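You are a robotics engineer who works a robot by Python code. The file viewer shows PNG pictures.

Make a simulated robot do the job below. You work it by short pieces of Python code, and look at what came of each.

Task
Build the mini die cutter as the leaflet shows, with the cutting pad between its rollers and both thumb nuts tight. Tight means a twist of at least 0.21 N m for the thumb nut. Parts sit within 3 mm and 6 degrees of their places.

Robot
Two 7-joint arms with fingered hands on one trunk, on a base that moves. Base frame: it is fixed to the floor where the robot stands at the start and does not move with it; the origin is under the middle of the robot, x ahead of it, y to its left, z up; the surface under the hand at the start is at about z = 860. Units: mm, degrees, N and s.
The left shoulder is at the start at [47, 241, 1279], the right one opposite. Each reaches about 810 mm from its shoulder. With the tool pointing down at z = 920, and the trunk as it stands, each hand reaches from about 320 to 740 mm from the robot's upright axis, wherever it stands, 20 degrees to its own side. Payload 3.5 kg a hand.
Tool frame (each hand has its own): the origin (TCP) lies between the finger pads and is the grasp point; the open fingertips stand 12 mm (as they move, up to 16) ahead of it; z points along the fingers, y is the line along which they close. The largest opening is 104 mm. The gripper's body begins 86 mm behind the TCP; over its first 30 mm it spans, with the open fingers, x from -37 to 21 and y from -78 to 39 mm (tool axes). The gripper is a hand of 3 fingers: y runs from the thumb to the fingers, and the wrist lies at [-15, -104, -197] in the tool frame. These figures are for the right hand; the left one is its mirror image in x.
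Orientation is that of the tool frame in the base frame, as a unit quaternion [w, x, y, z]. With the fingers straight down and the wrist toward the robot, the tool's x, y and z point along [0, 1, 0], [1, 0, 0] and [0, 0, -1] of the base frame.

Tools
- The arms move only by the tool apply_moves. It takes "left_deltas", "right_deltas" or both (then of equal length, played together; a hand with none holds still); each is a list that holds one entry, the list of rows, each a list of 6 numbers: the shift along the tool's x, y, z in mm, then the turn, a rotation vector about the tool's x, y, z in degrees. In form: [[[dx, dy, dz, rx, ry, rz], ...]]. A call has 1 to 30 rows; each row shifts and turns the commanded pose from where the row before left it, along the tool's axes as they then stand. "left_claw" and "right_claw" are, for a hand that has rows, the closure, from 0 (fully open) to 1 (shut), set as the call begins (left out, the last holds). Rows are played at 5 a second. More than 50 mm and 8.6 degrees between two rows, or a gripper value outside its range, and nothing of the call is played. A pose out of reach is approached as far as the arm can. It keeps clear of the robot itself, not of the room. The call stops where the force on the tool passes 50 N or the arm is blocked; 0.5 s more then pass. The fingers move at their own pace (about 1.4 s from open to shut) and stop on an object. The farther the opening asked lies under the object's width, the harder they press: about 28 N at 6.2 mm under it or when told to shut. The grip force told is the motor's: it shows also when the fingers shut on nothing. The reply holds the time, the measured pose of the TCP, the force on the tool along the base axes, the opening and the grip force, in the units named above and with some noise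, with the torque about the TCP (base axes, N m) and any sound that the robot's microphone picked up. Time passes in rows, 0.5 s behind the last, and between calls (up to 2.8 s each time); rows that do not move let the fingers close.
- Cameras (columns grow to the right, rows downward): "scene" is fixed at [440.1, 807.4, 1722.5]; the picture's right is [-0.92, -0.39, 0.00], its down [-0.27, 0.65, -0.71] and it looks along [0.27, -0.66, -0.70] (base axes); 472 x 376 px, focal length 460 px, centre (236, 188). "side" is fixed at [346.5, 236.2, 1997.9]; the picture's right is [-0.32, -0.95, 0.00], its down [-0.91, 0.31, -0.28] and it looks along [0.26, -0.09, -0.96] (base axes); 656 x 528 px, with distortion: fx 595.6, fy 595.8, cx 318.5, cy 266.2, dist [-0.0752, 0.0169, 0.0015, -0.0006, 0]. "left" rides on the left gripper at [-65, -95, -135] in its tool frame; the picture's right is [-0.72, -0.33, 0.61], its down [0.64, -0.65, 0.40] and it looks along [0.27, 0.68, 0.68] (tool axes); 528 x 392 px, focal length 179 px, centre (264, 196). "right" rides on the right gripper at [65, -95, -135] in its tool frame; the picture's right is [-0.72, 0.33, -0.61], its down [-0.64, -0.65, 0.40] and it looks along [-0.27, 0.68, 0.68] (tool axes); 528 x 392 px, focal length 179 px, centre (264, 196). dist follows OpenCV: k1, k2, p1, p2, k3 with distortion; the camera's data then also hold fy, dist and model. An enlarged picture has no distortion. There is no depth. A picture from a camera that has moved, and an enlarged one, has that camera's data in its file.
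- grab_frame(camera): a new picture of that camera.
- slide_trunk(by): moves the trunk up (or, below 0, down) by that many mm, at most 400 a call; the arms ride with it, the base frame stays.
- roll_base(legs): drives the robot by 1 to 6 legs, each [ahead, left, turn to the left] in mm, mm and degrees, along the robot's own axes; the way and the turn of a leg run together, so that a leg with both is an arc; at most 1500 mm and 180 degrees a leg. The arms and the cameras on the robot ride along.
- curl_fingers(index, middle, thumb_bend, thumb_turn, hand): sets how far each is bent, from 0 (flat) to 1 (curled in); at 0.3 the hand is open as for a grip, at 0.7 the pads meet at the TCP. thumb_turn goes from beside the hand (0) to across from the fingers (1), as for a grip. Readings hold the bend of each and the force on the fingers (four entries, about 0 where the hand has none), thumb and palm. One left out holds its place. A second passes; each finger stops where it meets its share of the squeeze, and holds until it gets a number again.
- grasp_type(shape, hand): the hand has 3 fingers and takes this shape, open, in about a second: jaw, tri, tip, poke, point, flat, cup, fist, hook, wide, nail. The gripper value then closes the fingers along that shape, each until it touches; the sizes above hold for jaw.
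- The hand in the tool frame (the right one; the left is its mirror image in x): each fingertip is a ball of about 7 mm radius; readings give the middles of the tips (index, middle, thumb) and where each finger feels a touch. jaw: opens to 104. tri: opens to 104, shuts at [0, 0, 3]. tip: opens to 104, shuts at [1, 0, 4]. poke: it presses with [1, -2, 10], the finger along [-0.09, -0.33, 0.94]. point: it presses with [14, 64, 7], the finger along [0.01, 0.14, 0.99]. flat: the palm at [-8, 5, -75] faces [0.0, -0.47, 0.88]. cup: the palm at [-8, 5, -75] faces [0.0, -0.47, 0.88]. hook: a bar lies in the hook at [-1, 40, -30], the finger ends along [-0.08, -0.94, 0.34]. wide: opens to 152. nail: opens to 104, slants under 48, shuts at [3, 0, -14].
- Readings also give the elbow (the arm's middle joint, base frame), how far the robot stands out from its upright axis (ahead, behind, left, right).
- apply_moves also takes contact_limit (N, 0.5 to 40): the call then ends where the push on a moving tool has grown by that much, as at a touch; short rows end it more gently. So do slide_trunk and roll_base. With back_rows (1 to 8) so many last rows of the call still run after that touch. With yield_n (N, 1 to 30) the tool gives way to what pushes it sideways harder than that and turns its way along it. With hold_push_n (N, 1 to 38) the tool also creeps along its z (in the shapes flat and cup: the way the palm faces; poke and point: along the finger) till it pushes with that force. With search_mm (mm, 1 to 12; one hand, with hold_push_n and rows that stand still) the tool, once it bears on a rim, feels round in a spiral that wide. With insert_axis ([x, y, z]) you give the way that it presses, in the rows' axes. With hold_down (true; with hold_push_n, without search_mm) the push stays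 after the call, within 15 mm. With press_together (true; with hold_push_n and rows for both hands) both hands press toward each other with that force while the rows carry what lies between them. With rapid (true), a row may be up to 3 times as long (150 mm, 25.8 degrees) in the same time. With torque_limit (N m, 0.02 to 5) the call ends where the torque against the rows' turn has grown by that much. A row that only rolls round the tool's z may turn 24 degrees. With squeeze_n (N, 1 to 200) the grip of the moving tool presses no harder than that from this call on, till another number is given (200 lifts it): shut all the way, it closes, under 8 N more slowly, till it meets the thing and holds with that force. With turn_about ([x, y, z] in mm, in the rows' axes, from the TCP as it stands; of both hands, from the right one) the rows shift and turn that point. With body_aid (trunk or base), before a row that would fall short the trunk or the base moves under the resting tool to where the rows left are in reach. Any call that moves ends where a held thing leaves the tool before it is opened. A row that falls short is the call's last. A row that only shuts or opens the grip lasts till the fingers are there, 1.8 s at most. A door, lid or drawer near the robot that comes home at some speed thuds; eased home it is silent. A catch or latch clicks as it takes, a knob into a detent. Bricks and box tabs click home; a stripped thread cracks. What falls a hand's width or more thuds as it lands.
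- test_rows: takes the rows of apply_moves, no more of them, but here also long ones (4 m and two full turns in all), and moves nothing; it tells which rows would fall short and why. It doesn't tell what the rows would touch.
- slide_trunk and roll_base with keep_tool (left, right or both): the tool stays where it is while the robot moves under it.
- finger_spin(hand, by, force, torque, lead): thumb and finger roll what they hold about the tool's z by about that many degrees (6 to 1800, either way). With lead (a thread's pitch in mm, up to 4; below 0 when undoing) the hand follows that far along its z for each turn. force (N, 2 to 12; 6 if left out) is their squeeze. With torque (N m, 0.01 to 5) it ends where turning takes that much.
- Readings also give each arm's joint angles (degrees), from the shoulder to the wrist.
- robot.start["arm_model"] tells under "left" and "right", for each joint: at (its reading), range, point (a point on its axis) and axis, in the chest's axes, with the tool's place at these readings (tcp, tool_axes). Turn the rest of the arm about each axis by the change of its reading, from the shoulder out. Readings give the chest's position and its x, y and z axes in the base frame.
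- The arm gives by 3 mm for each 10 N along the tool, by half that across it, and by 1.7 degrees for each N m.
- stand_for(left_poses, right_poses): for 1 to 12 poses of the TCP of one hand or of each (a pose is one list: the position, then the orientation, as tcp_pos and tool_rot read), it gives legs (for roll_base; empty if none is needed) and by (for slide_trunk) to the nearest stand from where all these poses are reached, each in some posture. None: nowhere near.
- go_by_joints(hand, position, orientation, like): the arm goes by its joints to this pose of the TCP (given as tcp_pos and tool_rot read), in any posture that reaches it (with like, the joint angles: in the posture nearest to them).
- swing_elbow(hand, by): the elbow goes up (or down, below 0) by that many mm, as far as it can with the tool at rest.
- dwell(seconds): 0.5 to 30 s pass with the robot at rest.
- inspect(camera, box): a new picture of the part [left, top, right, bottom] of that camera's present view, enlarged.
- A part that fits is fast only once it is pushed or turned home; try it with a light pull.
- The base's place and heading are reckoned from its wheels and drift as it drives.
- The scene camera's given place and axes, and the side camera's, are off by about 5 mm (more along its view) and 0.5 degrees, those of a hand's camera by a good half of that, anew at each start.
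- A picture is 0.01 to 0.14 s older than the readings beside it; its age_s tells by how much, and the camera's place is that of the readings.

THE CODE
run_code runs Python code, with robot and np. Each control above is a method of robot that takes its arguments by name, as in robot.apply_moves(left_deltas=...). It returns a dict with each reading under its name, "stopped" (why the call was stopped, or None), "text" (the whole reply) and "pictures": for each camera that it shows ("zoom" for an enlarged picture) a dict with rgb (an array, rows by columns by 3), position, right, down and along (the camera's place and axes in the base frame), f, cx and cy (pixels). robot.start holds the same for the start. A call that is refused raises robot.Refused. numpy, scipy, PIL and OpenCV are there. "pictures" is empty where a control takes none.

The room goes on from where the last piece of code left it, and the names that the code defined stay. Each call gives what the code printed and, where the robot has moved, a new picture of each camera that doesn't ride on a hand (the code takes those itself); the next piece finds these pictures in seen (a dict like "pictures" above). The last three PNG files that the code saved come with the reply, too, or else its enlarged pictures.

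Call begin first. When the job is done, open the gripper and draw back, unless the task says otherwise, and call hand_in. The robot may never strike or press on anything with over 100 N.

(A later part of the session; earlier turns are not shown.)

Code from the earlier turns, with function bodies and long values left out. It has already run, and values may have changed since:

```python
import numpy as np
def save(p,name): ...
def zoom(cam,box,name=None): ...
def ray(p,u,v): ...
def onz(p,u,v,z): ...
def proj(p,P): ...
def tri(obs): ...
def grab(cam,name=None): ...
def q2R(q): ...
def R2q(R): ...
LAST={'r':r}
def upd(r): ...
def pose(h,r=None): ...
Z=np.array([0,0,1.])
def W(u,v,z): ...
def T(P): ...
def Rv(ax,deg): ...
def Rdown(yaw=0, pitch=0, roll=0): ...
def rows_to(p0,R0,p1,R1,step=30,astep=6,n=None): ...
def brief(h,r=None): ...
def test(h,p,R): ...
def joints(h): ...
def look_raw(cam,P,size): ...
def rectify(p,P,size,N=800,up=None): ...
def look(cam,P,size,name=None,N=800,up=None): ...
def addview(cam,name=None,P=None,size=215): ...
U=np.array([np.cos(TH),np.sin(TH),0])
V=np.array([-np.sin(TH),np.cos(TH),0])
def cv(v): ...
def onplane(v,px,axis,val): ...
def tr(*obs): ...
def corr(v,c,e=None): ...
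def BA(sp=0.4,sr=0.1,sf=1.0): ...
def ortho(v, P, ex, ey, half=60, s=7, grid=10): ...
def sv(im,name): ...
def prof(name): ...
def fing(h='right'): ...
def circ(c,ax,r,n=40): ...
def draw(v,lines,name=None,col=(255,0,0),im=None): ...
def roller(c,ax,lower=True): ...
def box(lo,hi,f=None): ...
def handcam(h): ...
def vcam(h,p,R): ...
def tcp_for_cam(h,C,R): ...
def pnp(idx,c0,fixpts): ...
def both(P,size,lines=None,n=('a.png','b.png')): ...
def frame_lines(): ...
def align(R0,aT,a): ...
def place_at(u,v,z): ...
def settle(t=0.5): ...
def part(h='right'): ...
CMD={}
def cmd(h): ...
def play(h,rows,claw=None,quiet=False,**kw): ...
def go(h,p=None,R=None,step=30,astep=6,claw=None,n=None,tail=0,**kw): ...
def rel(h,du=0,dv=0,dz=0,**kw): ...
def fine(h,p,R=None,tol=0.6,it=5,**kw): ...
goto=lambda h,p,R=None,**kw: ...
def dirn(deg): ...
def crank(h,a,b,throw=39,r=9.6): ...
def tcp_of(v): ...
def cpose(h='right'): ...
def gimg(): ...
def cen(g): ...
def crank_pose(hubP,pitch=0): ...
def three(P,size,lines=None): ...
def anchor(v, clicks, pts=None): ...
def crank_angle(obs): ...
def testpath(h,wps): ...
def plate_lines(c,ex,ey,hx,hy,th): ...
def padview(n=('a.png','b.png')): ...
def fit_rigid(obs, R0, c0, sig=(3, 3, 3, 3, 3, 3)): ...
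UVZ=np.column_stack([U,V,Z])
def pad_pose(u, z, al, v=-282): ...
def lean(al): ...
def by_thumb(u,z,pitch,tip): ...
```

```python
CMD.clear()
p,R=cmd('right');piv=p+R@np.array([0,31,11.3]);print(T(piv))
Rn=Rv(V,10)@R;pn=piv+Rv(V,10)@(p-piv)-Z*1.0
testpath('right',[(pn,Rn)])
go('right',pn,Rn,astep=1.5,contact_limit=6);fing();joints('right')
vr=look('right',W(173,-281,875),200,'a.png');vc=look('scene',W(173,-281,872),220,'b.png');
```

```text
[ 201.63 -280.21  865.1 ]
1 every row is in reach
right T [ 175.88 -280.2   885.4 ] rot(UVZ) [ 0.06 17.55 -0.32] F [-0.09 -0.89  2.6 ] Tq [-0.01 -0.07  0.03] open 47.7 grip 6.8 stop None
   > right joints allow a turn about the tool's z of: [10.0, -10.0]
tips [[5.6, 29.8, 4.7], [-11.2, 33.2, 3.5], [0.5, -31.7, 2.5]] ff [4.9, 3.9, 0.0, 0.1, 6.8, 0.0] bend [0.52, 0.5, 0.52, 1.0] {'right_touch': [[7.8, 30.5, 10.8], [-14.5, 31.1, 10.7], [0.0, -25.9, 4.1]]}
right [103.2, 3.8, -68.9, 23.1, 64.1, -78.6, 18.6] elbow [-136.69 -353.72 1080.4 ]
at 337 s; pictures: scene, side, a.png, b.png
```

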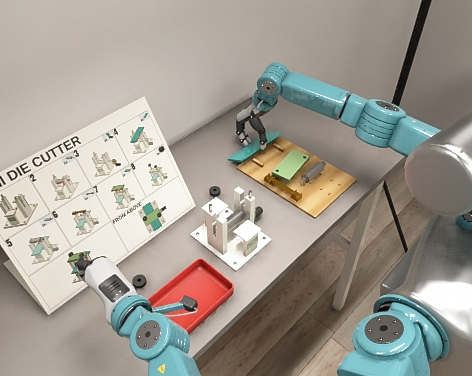

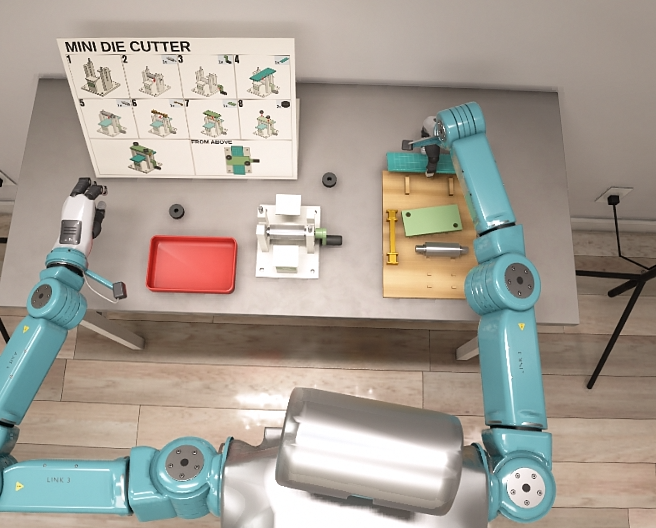

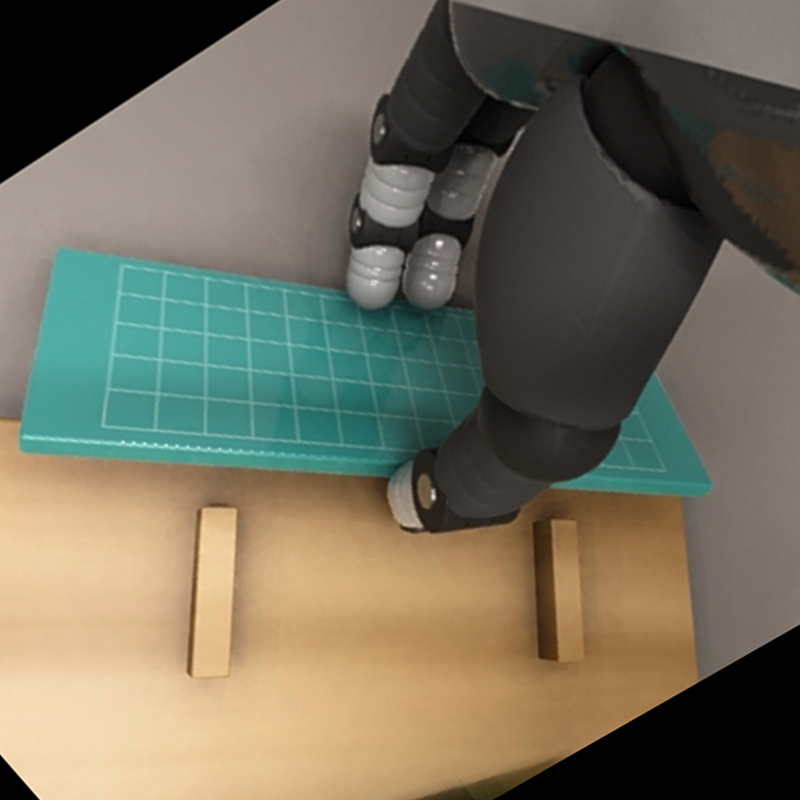

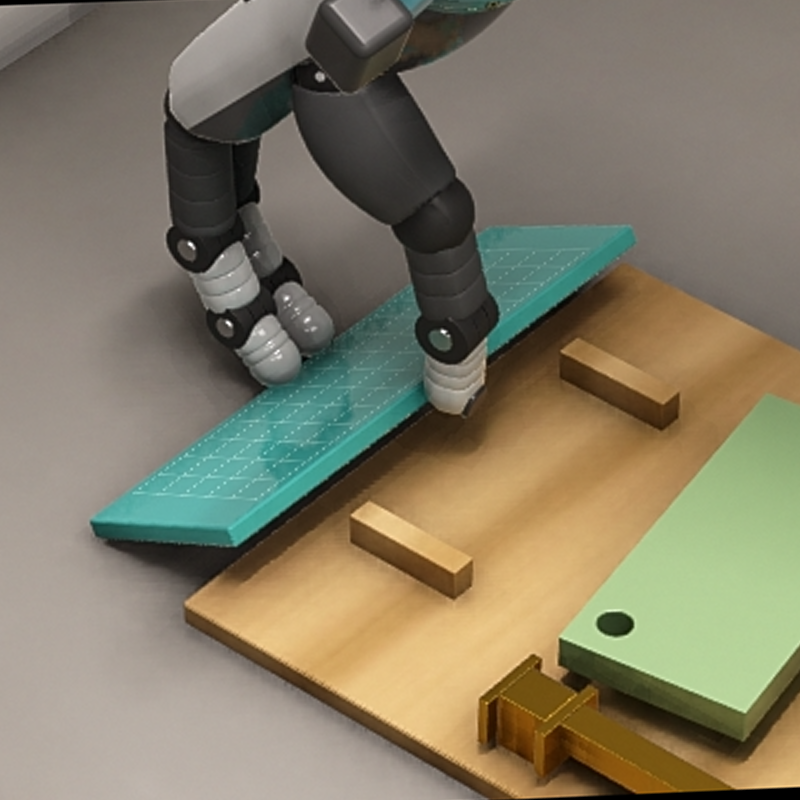

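```python
obs=[(vr,(28.6,84.2,0),(58,249)),(vr,(-28.6,84.2,0),(20,436)),(vr,(-28.6,-84.2,0),(711,486)),
(vc,(28.6,84.2,0),(90,519)),(vc,(-28.6,84.2,0),(229,531)),(vc,(-28.6,-84.2,0),(631,226)),(vc,(28.6,-84.2,0),(486,227))]
c,Rp=fit_rigid(obs,Rv(V,22)@UVZ,W(177,-281,876),(5,5,3,3,5,5))
for m in[(-28.6,44,-5.7),(-28.6,-45,-5.7),(28.6,0,-5.7)]: print(T(c+Rp@np.array(m)))
```

```text
fit centre [ 177.02 -282.06  875.06] turn UVZ [-0.12  5.44 -0.44] rms 3.33
[ 149.35 -237.83  883.08]
[ 148.67 -326.82  883.29]
[ 199.78 -282.28  856.83]
at 337 s; pictures: none, as the robot has not moved
```

```python
rel('right',-20.5,0,0,step=2,contact_limit=8);fing()
p,R=cmd('right');piv=p+R@np.array([0,31,11.3])
Rn=Rv(V,-5)@R;pn=piv+Rv(V,-5)@(p-piv)
go('right',pn,Rn,astep=1,contact_limit=3);fing()
vr=look('right',W(155,-281,875),200,'a.png');vc=look('scene',W(155,-281,872),220,'b.png');
```

```text
right T [ 155.   -281.02  885.6 ] rot(UVZ) [-0.   17.46 -0.41] F [0.88 0.23 3.3 ] Tq [ 0.02 -0.12 -0.04] open 47.7 grip 7.2 stop None
   > right joints allow a turn about the tool's z of: [30.0, -30.0]
tips [[5.6, 29.8, 4.7], [-11.2, 33.2, 3.5], [0.5, -31.7, 2.5]] ff [5.3, 4.1, 0.0, 0.1, 6.5, 0.0] bend [0.52, 0.5, 0.52, 1.0] {'right_touch': [[8.0, 30.0, 11.0], [-13.5, 31.3, 10.9], [-0.3, -26.3, 4.2]]}
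right T [ 152.5  -281.23  883.6 ] rot(UVZ) [ 0.22 12.68 -0.29] F [0.65 0.25 3.7 ] Tq [-0.01  0.04  0.02] open 48.0 grip 6.8 stop None
   > right joints allow a turn about the tool's z of: [50.0, -50.0]
tips [[5.6, 29.8, 4.7], [-11.2, 33.2, 3.5], [-0.3, -30.6, 3.0]] ff [5.1, 4.1, 0.1, 0.0, 7.6, 0.0] bend [0.52, 0.5, 0.51, 1.0] {'right_touch': [[7.6, 30.8, 11.6], [-13.7, 31.9, 10.4], [-0.2, -25.5, 3.2]]}
at 341 s; pictures: scene, side, a.png, b.png
```

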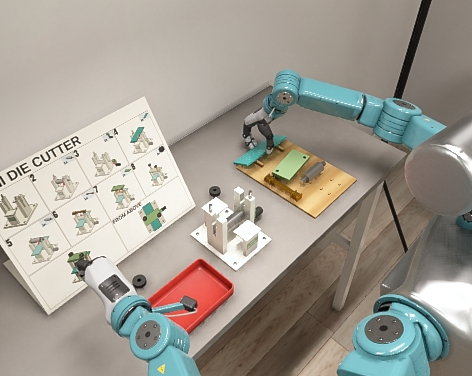

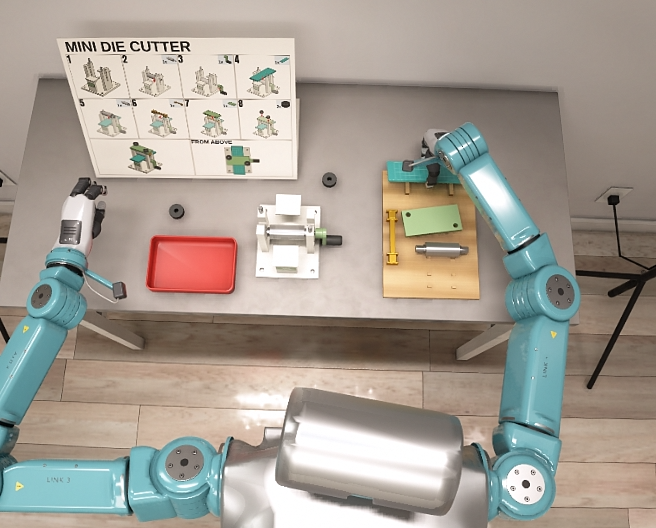

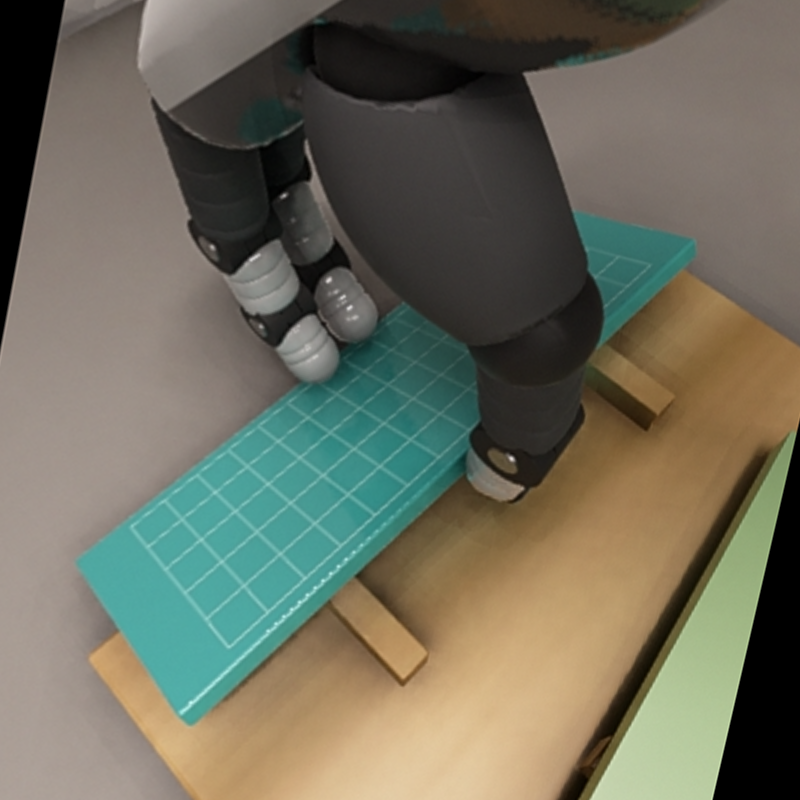

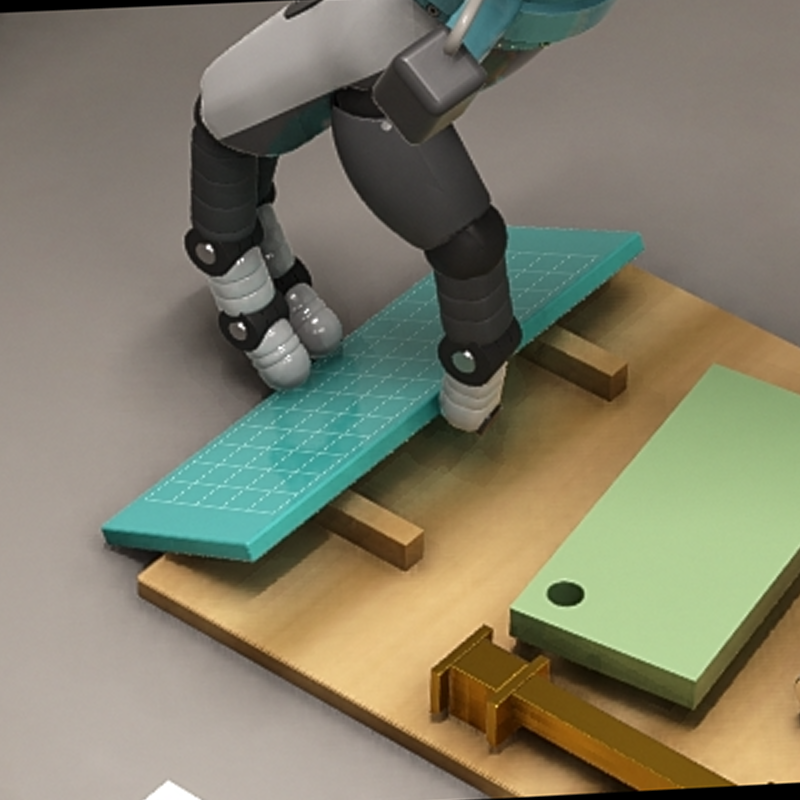

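```python
r=upd(robot.curl_fingers(index=0.52,middle=0.50,thumb_bend=0.44,hand='right'));fing();brief('right');CMD.clear()
rel('right',0,0,8,step=1.5);fing()
vr=look('right',W(155,-281,875),200,'a.png');vc=look('scene',W(155,-281,872),220,'b.png');
```

```text
tips [[5.6, 29.8, 4.7], [-11.2, 33.2, 3.5], [-2.0, -40.5, 3.0]] ff [1.0, 1.8, 0.1, 0.0, 0.0, 0.0] bend [0.52, 0.5, 0.47, 1.0] {'right_touch': [[5.5, 28.6, 9.5], [-10.9, 30.2, 10.8], None]}
right T [ 153.7  -280.98  883.3 ] rot(UVZ) [ 0.12 12.32 -0.2 ] F [0.81 0.95 3.7 ] Tq [-0.06 -0.11 -0.01] open 55.9 grip 2.0 stop None
right T [ 153.35 -281.76  890.  ] rot(UVZ) [ 0.15 12.58 -0.2 ] F [-0.22  0.02  0.3 ] Tq [ 0.    0.   -0.01] open 56.2 grip 0.1 stop None
   > right joints allow a turn about the tool's z of: [50.0, -50.0]
tips [[5.6, 29.8, 4.7], [-11.2, 33.2, 3.5], [-2.0, -40.6, 3.1]] ff [0.0, 0.0, 0.0, 0.1, 0.0, 0.1] bend [0.52, 0.5, 0.46, 1.0] {}
at 344 s; pictures: scene, side, a.png, b.png
```

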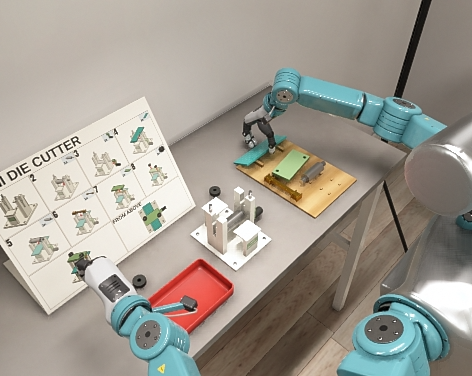

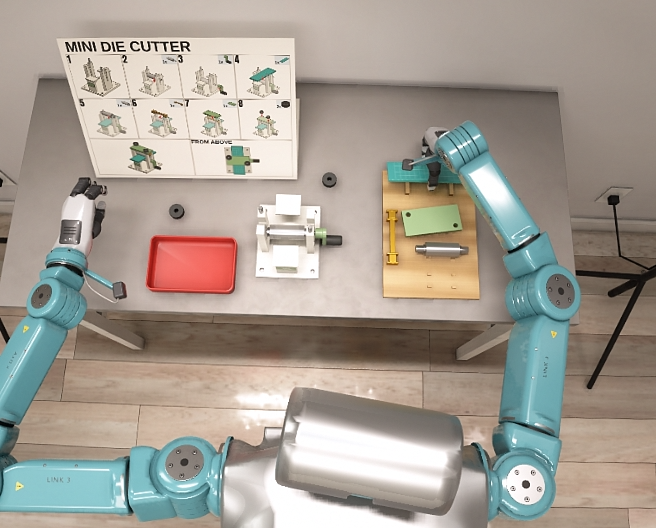

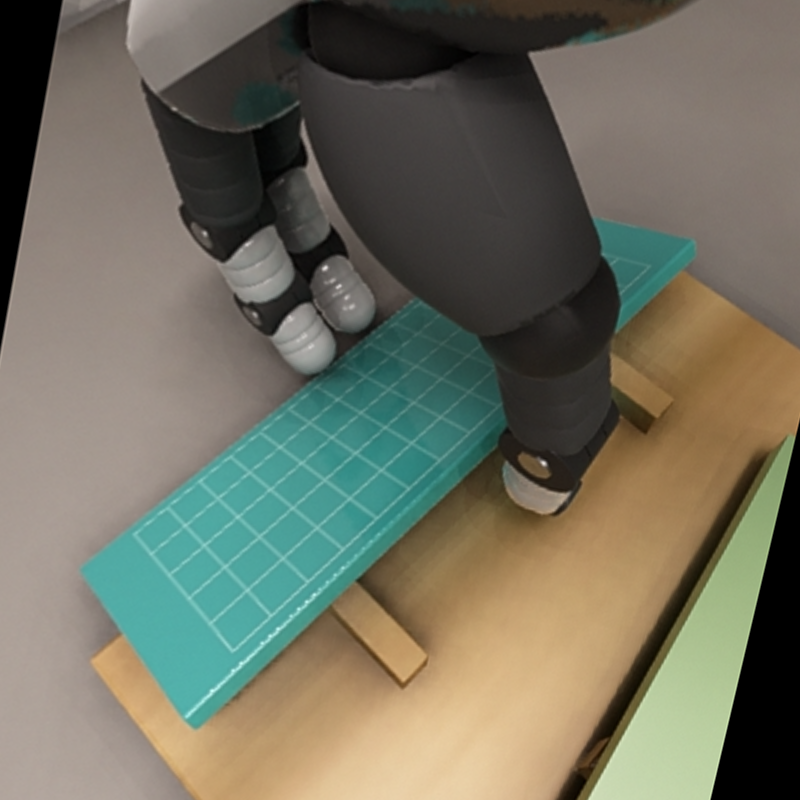

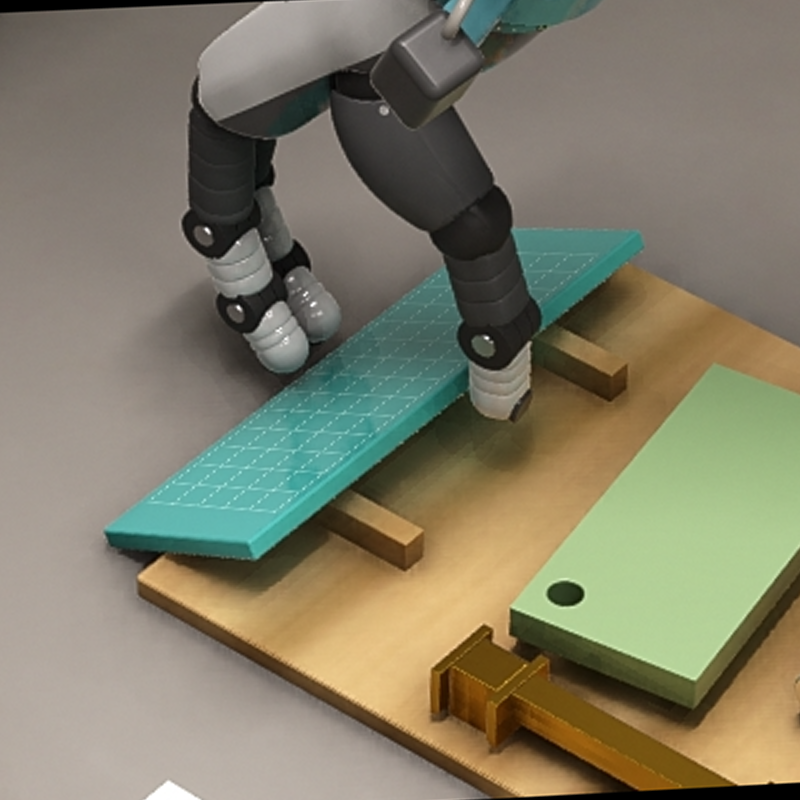

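```python
obs=[(vr,(28.6,84.2,0),(82,570)),(vr,(-28.6,84.2,0),(187,717)),(vr,(-28.6,-84.2,0),(695,241)),
(vc,(28.6,84.2,0),(105,533)),(vc,(-28.6,84.2,0),(251,544)),(vc,(-28.6,-84.2,0),(638,232))]
c,Rp=fit_rigid(obs,Rv(V,22)@UVZ,W(155,-281,876),(5,5,2,3,3,5))
for m in[(-28.6,0,0),(-28.6,0,-5.7),(28.6,0,-5.7)]: print(T(c+Rp@np.array(m)))
go('right',W(140,-281,925),Rdown(0,4),step=10)
play('right',[[0]*6]*6,claw=0.96,squeeze_n=200);fing()
ball=c+Rp@np.array([-23.3,2.3,7.3]);print(T(ball))
Rg=Rdown(0,4);tip=np.mean(LAST['r']['right_fingertips'][:2],0);tip[0]=0
go('right',ball-Rg@tip+Z*4,Rg,step=6,contact_limit=3)
rel('right',-1,0,-12,step=1,contact_limit=6);fing()
vr=look('right',W(145,-281,880),200,'a.png');vc=look('scene',W(145,-281,878),220,'b.png');
```

```text
fit centre [ 153.63 -282.19  874.4 ] turn UVZ [0.07 4.24 0.44] rms 1.4
[ 127.98 -282.4   887.04]
[ 125.46 -282.42  881.93]
[ 176.76 -281.98  856.64]
right T [ 138.74 -280.5   924.  ] rot(UVZ) [ 0.07  4.55 -0.17] F [-0.49  0.45 -0.2 ] Tq [ 0.02  0.02 -0.02] open 56.5 grip 0.1 stop None
   > right joints allow a turn about the tool's z of: [70.0, -70.0]
right T [ 139.04 -280.17  923.5 ] rot(UVZ) [ 0.07  4.55 -0.17] F [ 0.1   0.57 -0.1 ] Tq [-0.02  0.03 -0.01] open 4.6 grip 0.0 stop None
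   > right joints allow a turn about the tool's z of: [70.0, -70.0]
tips [[6.8, 9.6, 4.1], [-10.8, 9.1, 3.7], [1.2, -9.5, 2.8]] ff [0.0, 0.1, 0.0, 0.0, 0.0, 0.1] bend [0.69, 0.68, 0.68, 1.0] {}
[ 135.94 -280.05  891.25]
right T [ 126.4  -280.73  900.4 ] rot(UVZ) [-0.32  3.98 -0.33] F [ 1.05 -0.78  1.  ] Tq [-0.02 -0.01 -0.02] open 4.6 grip 0.0 stop None
   > right joints allow a turn about the tool's z of: [80.0, -80.0]
right T [ 126.72 -281.57  897.  ] rot(UVZ) [-0.11  3.69 -0.33] F [-0.54  0.86  3.2 ] Tq [ 0.03 -0.01 -0.01] open 4.5 grip 0.0 stop stopped in row 9 (right hand): the force on the tool changed by as much as was asked; the commanded pose now lies on the row's line, as far along as the tool got
   > right joints allow a turn about the tool's z of: [80.0, -80.0]
   > stopped in row 9 (right hand): the force on the tool changed by as much as was asked; the commanded pose now lies on the row's line, as far along as the tool got
tips [[6.8, 9.6, 4.1], [-10.8, 9.1, 3.7], [1.2, -9.5, 2.8]] ff [2.4, 0.1, 0.0, 0.0, 0.1, 0.0] bend [0.69, 0.68, 0.68, 1.0] {'right_touch': [[10.3, 10.3, 11.4], None, None]}
at 352 s; pictures: scene, side, a.png, b.png
```

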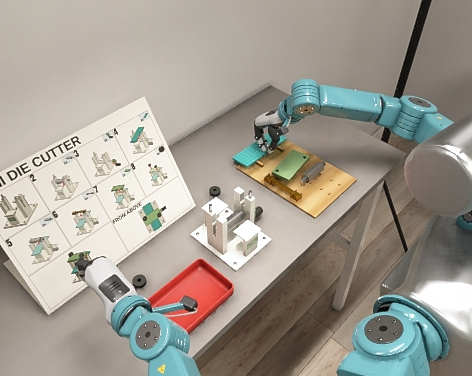

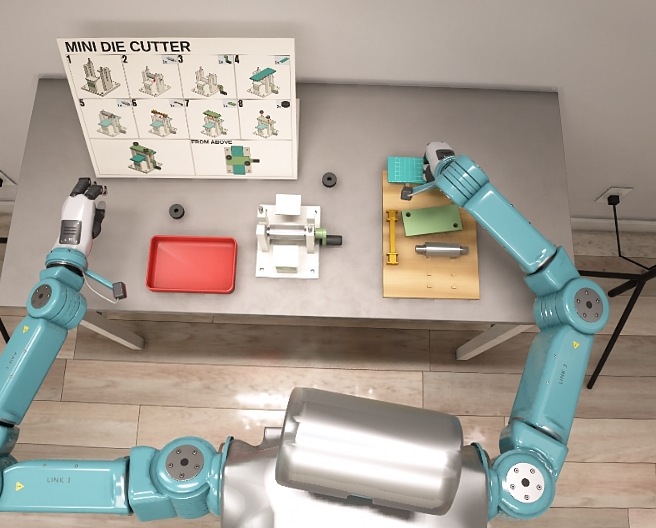

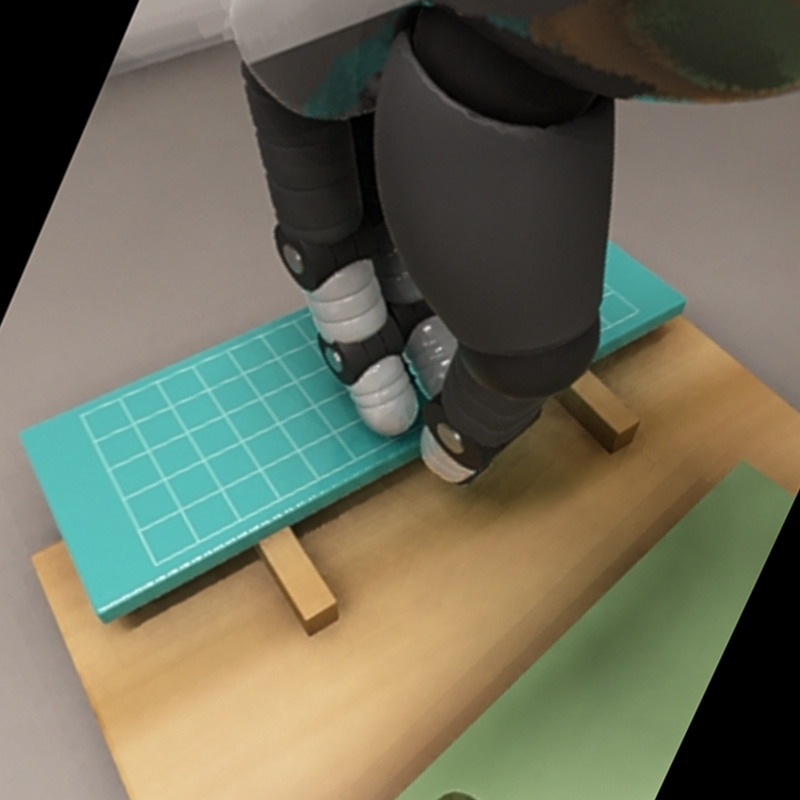

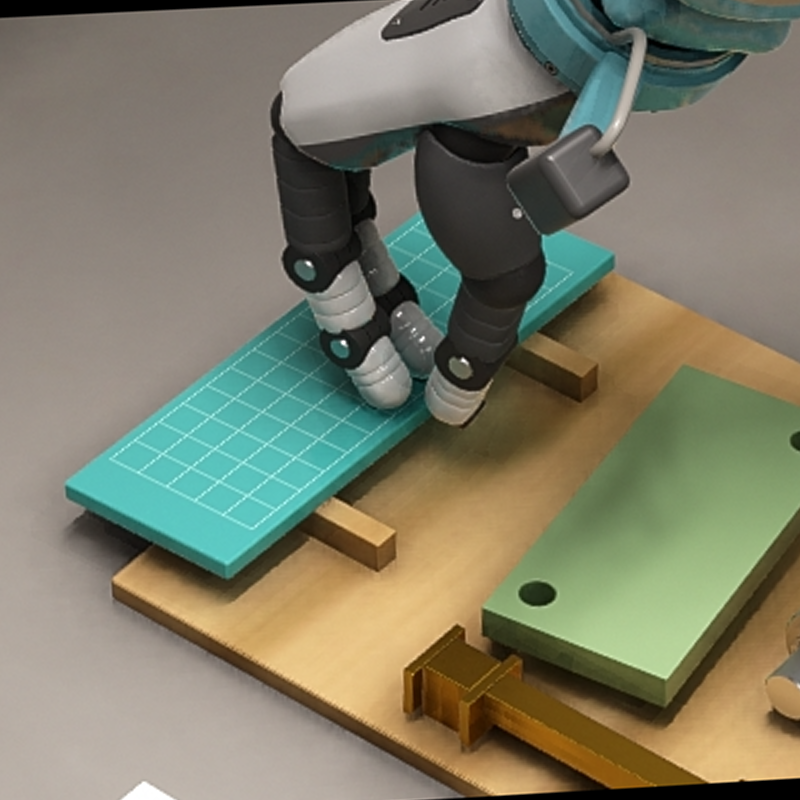

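```python
p,R=cmd('right')
play('right',[list(R.T@(-U*2.0))+[0,0,0]]*14+[[0]*6],hold_push_n=4.5);fing()
vr=look('right',W(130,-281,880),200,'a.png');vc=look('scene',W(130,-281,878),220,'b.png');
```

```text
right T [  97.64 -280.28  896.5 ] rot(UVZ) [ 0.12  3.81 -0.17] F [1.53 0.48 4.3 ] Tq [ 0.03 -0.05  0.01] open 4.5 grip 0.1 stop None
   > right joints allow a turn about the tool's z of: [90.0, -90.0]
tips [[6.6, 9.3, 3.7], [-10.8, 9.1, 3.7], [1.2, -9.5, 2.8]] ff [4.0, 0.0, 0.0, 0.0, 0.0, 0.1] bend [0.68, 0.68, 0.68, 1.0] {'right_touch': [[9.8, 10.9, 11.5], None, None]}
at 355 s; pictures: scene, side, a.png, b.png
```

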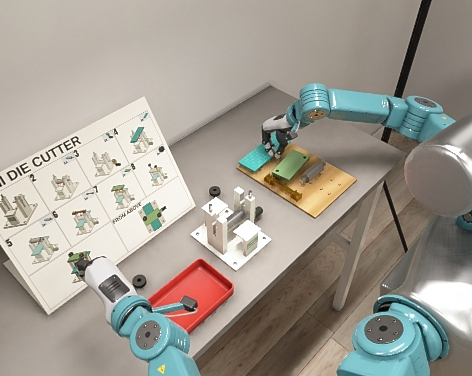

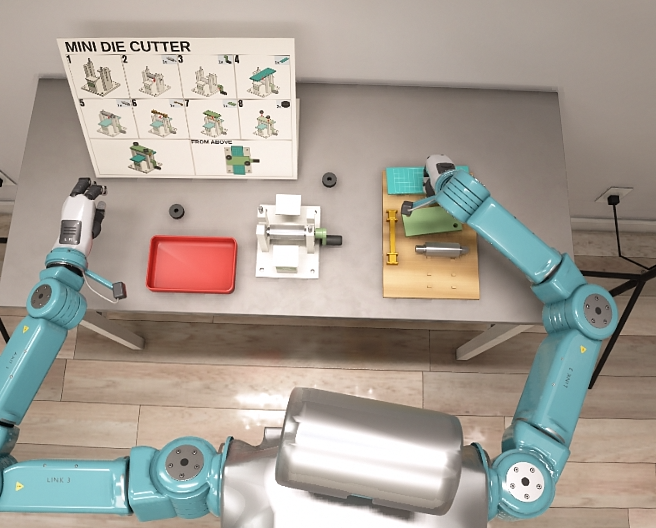

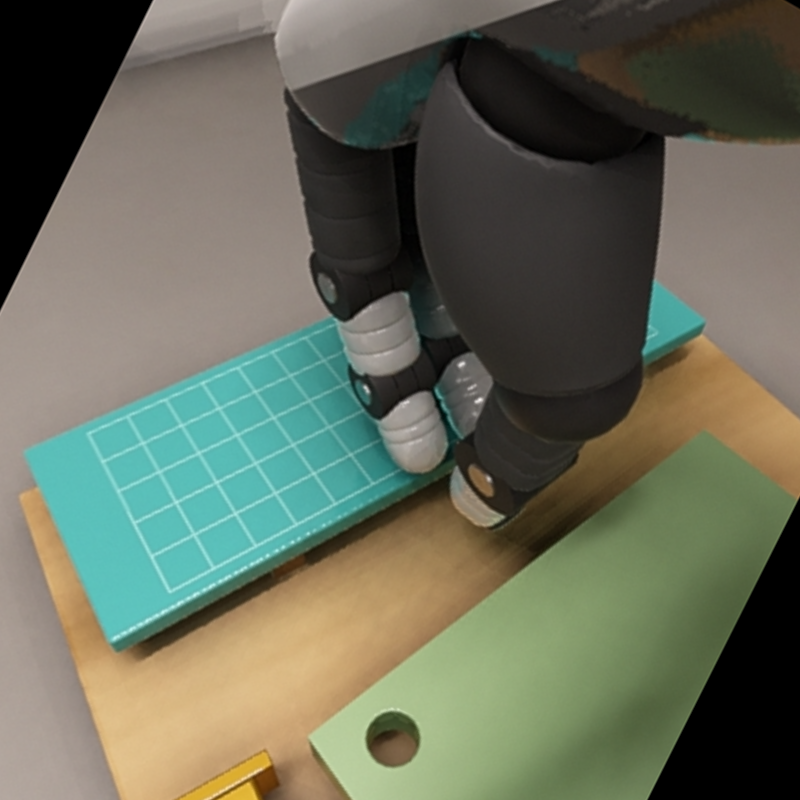

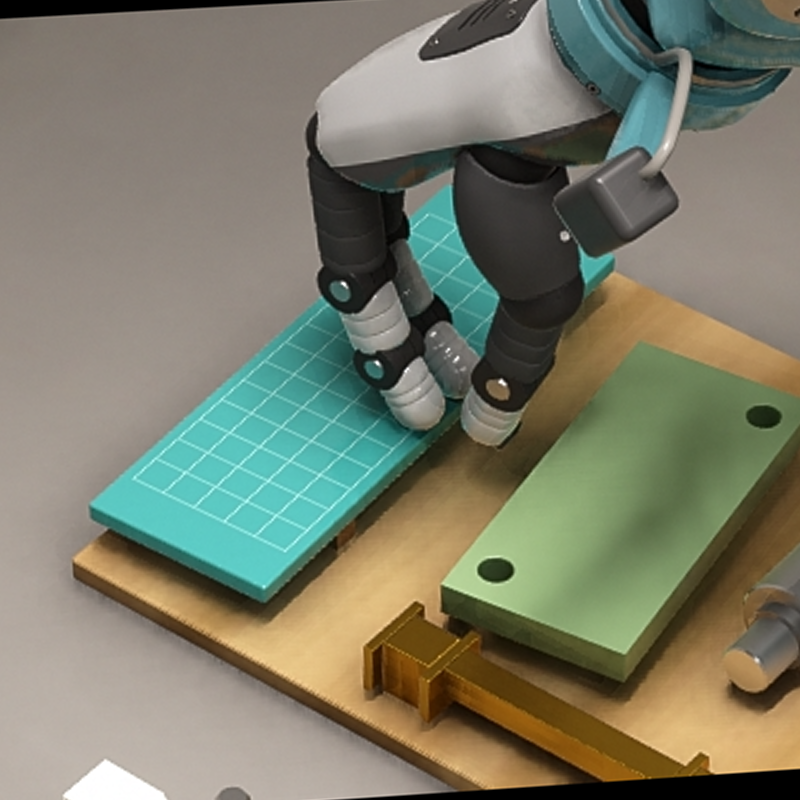

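```python
CMD.clear();zs=[];
for i in range(2): zs.append(T(cpose()[0])[2])
print(zs,T(pose('right')[0]))
rel('right',0,0,10,step=2);go('right',W(131,-281,925),Rdown(0,-1),claw=0.33,step=10,tail=3);settle()
vr=look('right',W(130,-281,880),220,'a.png');vc=look('scene',W(130,-281,878),220,'b.png');
testpath('right',[(W(131,-281,884),Rdown()),(W(131,-281,950),Rdown()),(W(-20,-220,1020),Rdown(45)),(W(-100,0,1020),Rdown(90)),(W(-100,0,960),Rdown(90)),(W(-48,0,936),Rdown(90))])
```

```text
[np.float64(896.1115821003989), np.float64(896.1115821003989)] [  97.64 -280.28  896.5 ]
right T [  98.54 -281.22  904.6 ] rot(UVZ) [-0.03  4.2  -0.33] F [ 0.89 -0.09  0.7 ] Tq [ 0.    0.   -0.01] open 4.0 grip 0.0 stop None
   > right joints allow a turn about the tool's z of: [90.0, -90.0]
right T [ 131.66 -280.21  924.2 ] rot(UVZ) [-0.08 -0.92  0.17] F [ 0.29 -0.75 -0.1 ] Tq [-0.   -0.02  0.01] open 69.8 grip 0.1 stop None
   > right joints allow a turn about the tool's z of: [80.0, -80.0]
8 every row is in reach
at 358 s; pictures: scene, side, a.png, b.png
```

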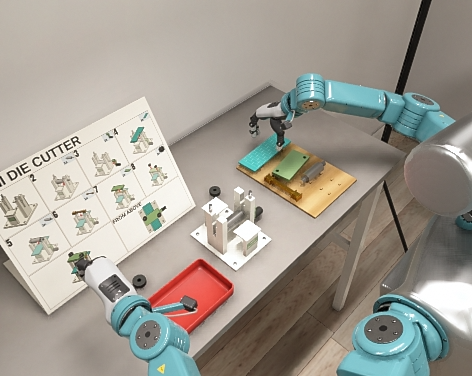

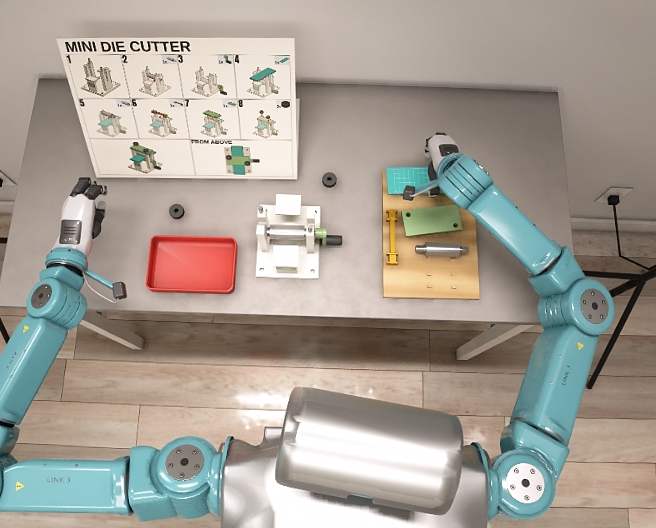

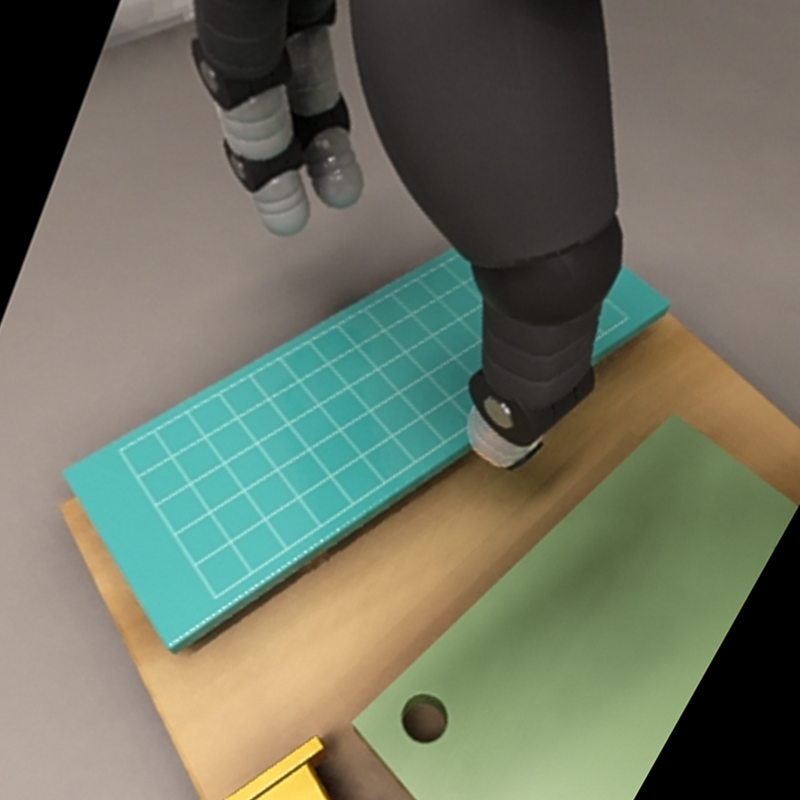

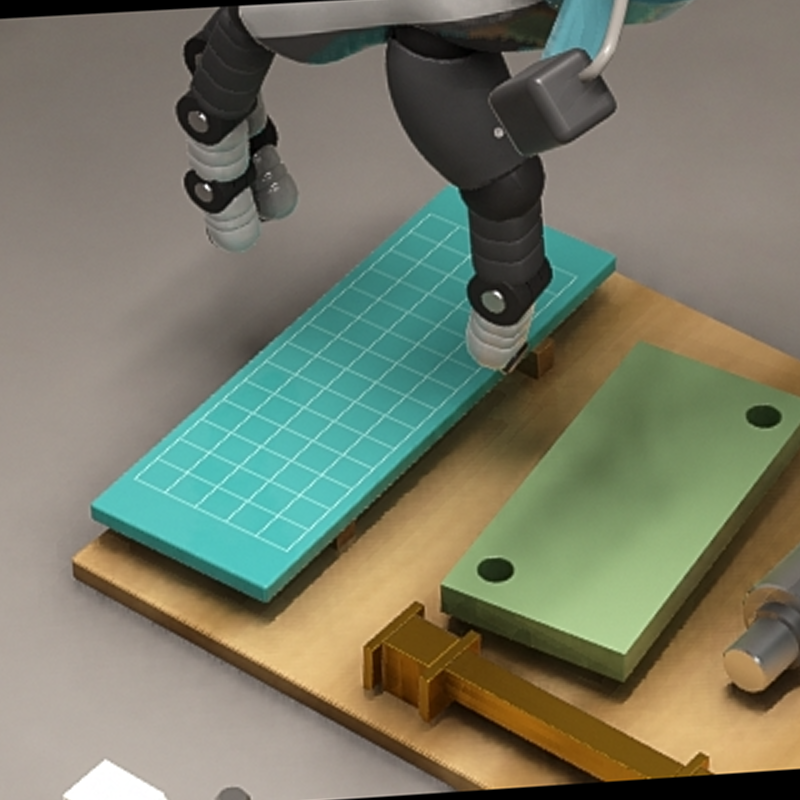

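```python
obs=[(vr,(28.6,84.2,0),(64,472)),(vr,(-28.6,84.2,0),(172,645)),(vr,(-28.6,-84.2,0),(670,304)),
(vc,(28.6,84.2,0),(91,504)),(vc,(-28.6,84.2,0),(265,590)),(vc,(-28.6,-84.2,0),(616,259))]
c,Rp=fit_rigid(obs,UVZ,W(131,-281,882),(5,5,0.5,0.3,0.3,5))
yaw=np.degrees(np.arctan2(Rp[:,0]@V,Rp[:,0]@U));Rg=Rdown(yaw,-0.8);G=c+Rp[:,1]*0.7;G[2]=884.0
go('right',G+Z*12,Rg,step=8,contact_limit=3,quiet=True);go('right',G,Rg,step=3,contact_limit=3,tail=1);print(T(cpose()[0]))
play('right',[[0]*6]*6,claw=1.0,squeeze_n=4);fing()
play('right',[[0]*6]*3,claw=1.0,squeeze_n=9,quiet=True);fing()
```

```text
fit centre [ 133.94 -281.    880.19] turn UVZ [-0.15 -0.15  3.3 ] rms 2.25
right T [ 134.2  -280.95  882.6 ] rot(UVZ) [-0.11 -0.76  3.13] F [-0.01  0.32 -0.3 ] Tq [0.   0.02 0.03] open 69.9 grip 0.1 stop None
   > right joints allow a turn about the tool's z of: [90.0, -80.0]
[ 133.79 -280.51  882.55]
right T [ 134.33 -281.01  882.7 ] rot(UVZ) [-0.11 -0.76  3.13] F [ 0.45 -0.04 -0.4 ] Tq [-0.04  0.03  0.  ] open 54.5 grip 4.4 stop None
   > right joints allow a turn about the tool's z of: [90.0, -80.0]
tips [[5.9, 32.3, 4.1], [-11.5, 32.8, 4.4], [0.2, -36.0, 3.3]] ff [1.9, 1.9, 0.0, 0.1, 3.7, 0.1] bend [0.5, 0.5, 0.48, 1.0] {'right_touch': [[6.0, 27.0, 4.2], [-10.8, 28.4, 4.4], [0.0, -29.9, 3.7]]}
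tips [[5.9, 32.3, 4.1], [-11.5, 32.8, 4.4], [0.2, -36.0, 3.3]] ff [5.4, 3.6, 0.1, 0.0, 9.0, 0.0] bend [0.5, 0.5, 0.49, 1.0] {'right_touch': [[6.3, 27.5, 3.9], [-10.5, 27.8, 3.9], [0.3, -30.4, 2.7]]}
at 364 s; pictures: scene, side
```

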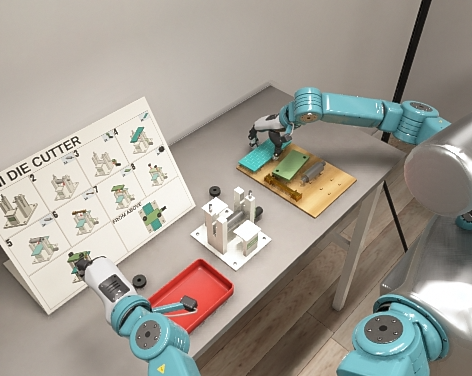

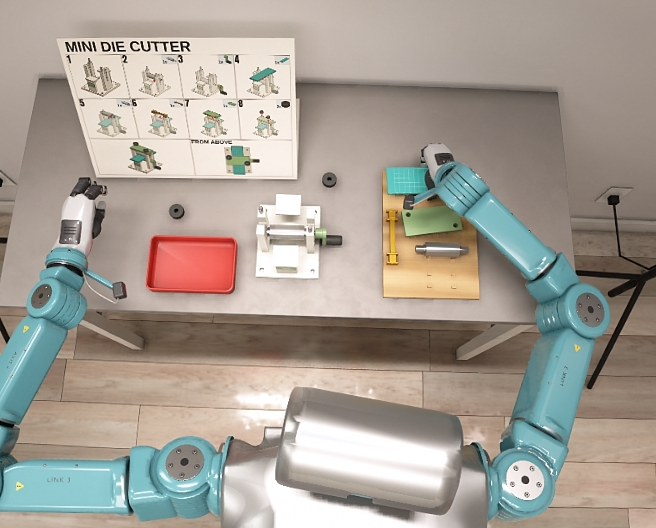

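```python
p,R=cpose();c2=c.copy();c2[2]=881.8;cT=R.T@(c2-p);RT_=R.T@Rp;print(cT)
def padlines():
    p,R=cpose();M=R@RT_;return plate_lines(p+R@cT,M[:,0],M[:,1],28.6,84.2,5.7)
v=look('right',p,220);draw(v,padlines(),'a.png')
rel('right',0,0,10,step=2);fing();settle(3);fing()
v=look('right',cpose()[0],220);draw(v,padlines(),'b.png');v=look('scene',cpose()[0],220);draw(v,padlines(),'c.png');
```

```text
[-0.67  0.08  0.87]
right T [ 133.68 -279.33  892.6 ] rot(UVZ) [-0.11 -0.76  3.13] F [ 0.27  0.42 -0.1 ] Tq [ 0.01 -0.02  0.03] open 52.2 grip 9.3 stop None
   > right joints allow a turn about the tool's z of: [90.0, -80.0]
tips [[5.9, 32.3, 4.1], [-11.5, 32.8, 4.4], [0.2, -36.0, 3.3]] ff [5.3, 3.7, 0.1, 0.1, 9.0, 0.1] bend [0.5, 0.5, 0.49, 1.0] {'right_touch': [[5.2, 28.1, 3.8], [-11.2, 28.0, 5.3], [0.1, -29.8, 2.5]]}
tips [[5.8, 32.4, 4.2], [-11.5, 32.8, 4.4], [0.2, -36.0, 3.3]] ff [5.1, 3.8, 0.0, 0.0, 8.8, 0.0] bend [0.51, 0.5, 0.51, 1.0] {'right_touch': [[6.2, 28.1, 3.9], [-11.3, 28.1, 3.8], [0.3, -30.5, 2.6]]}
at 368 s; pictures: scene, side, a.png, b.png, c.png
```

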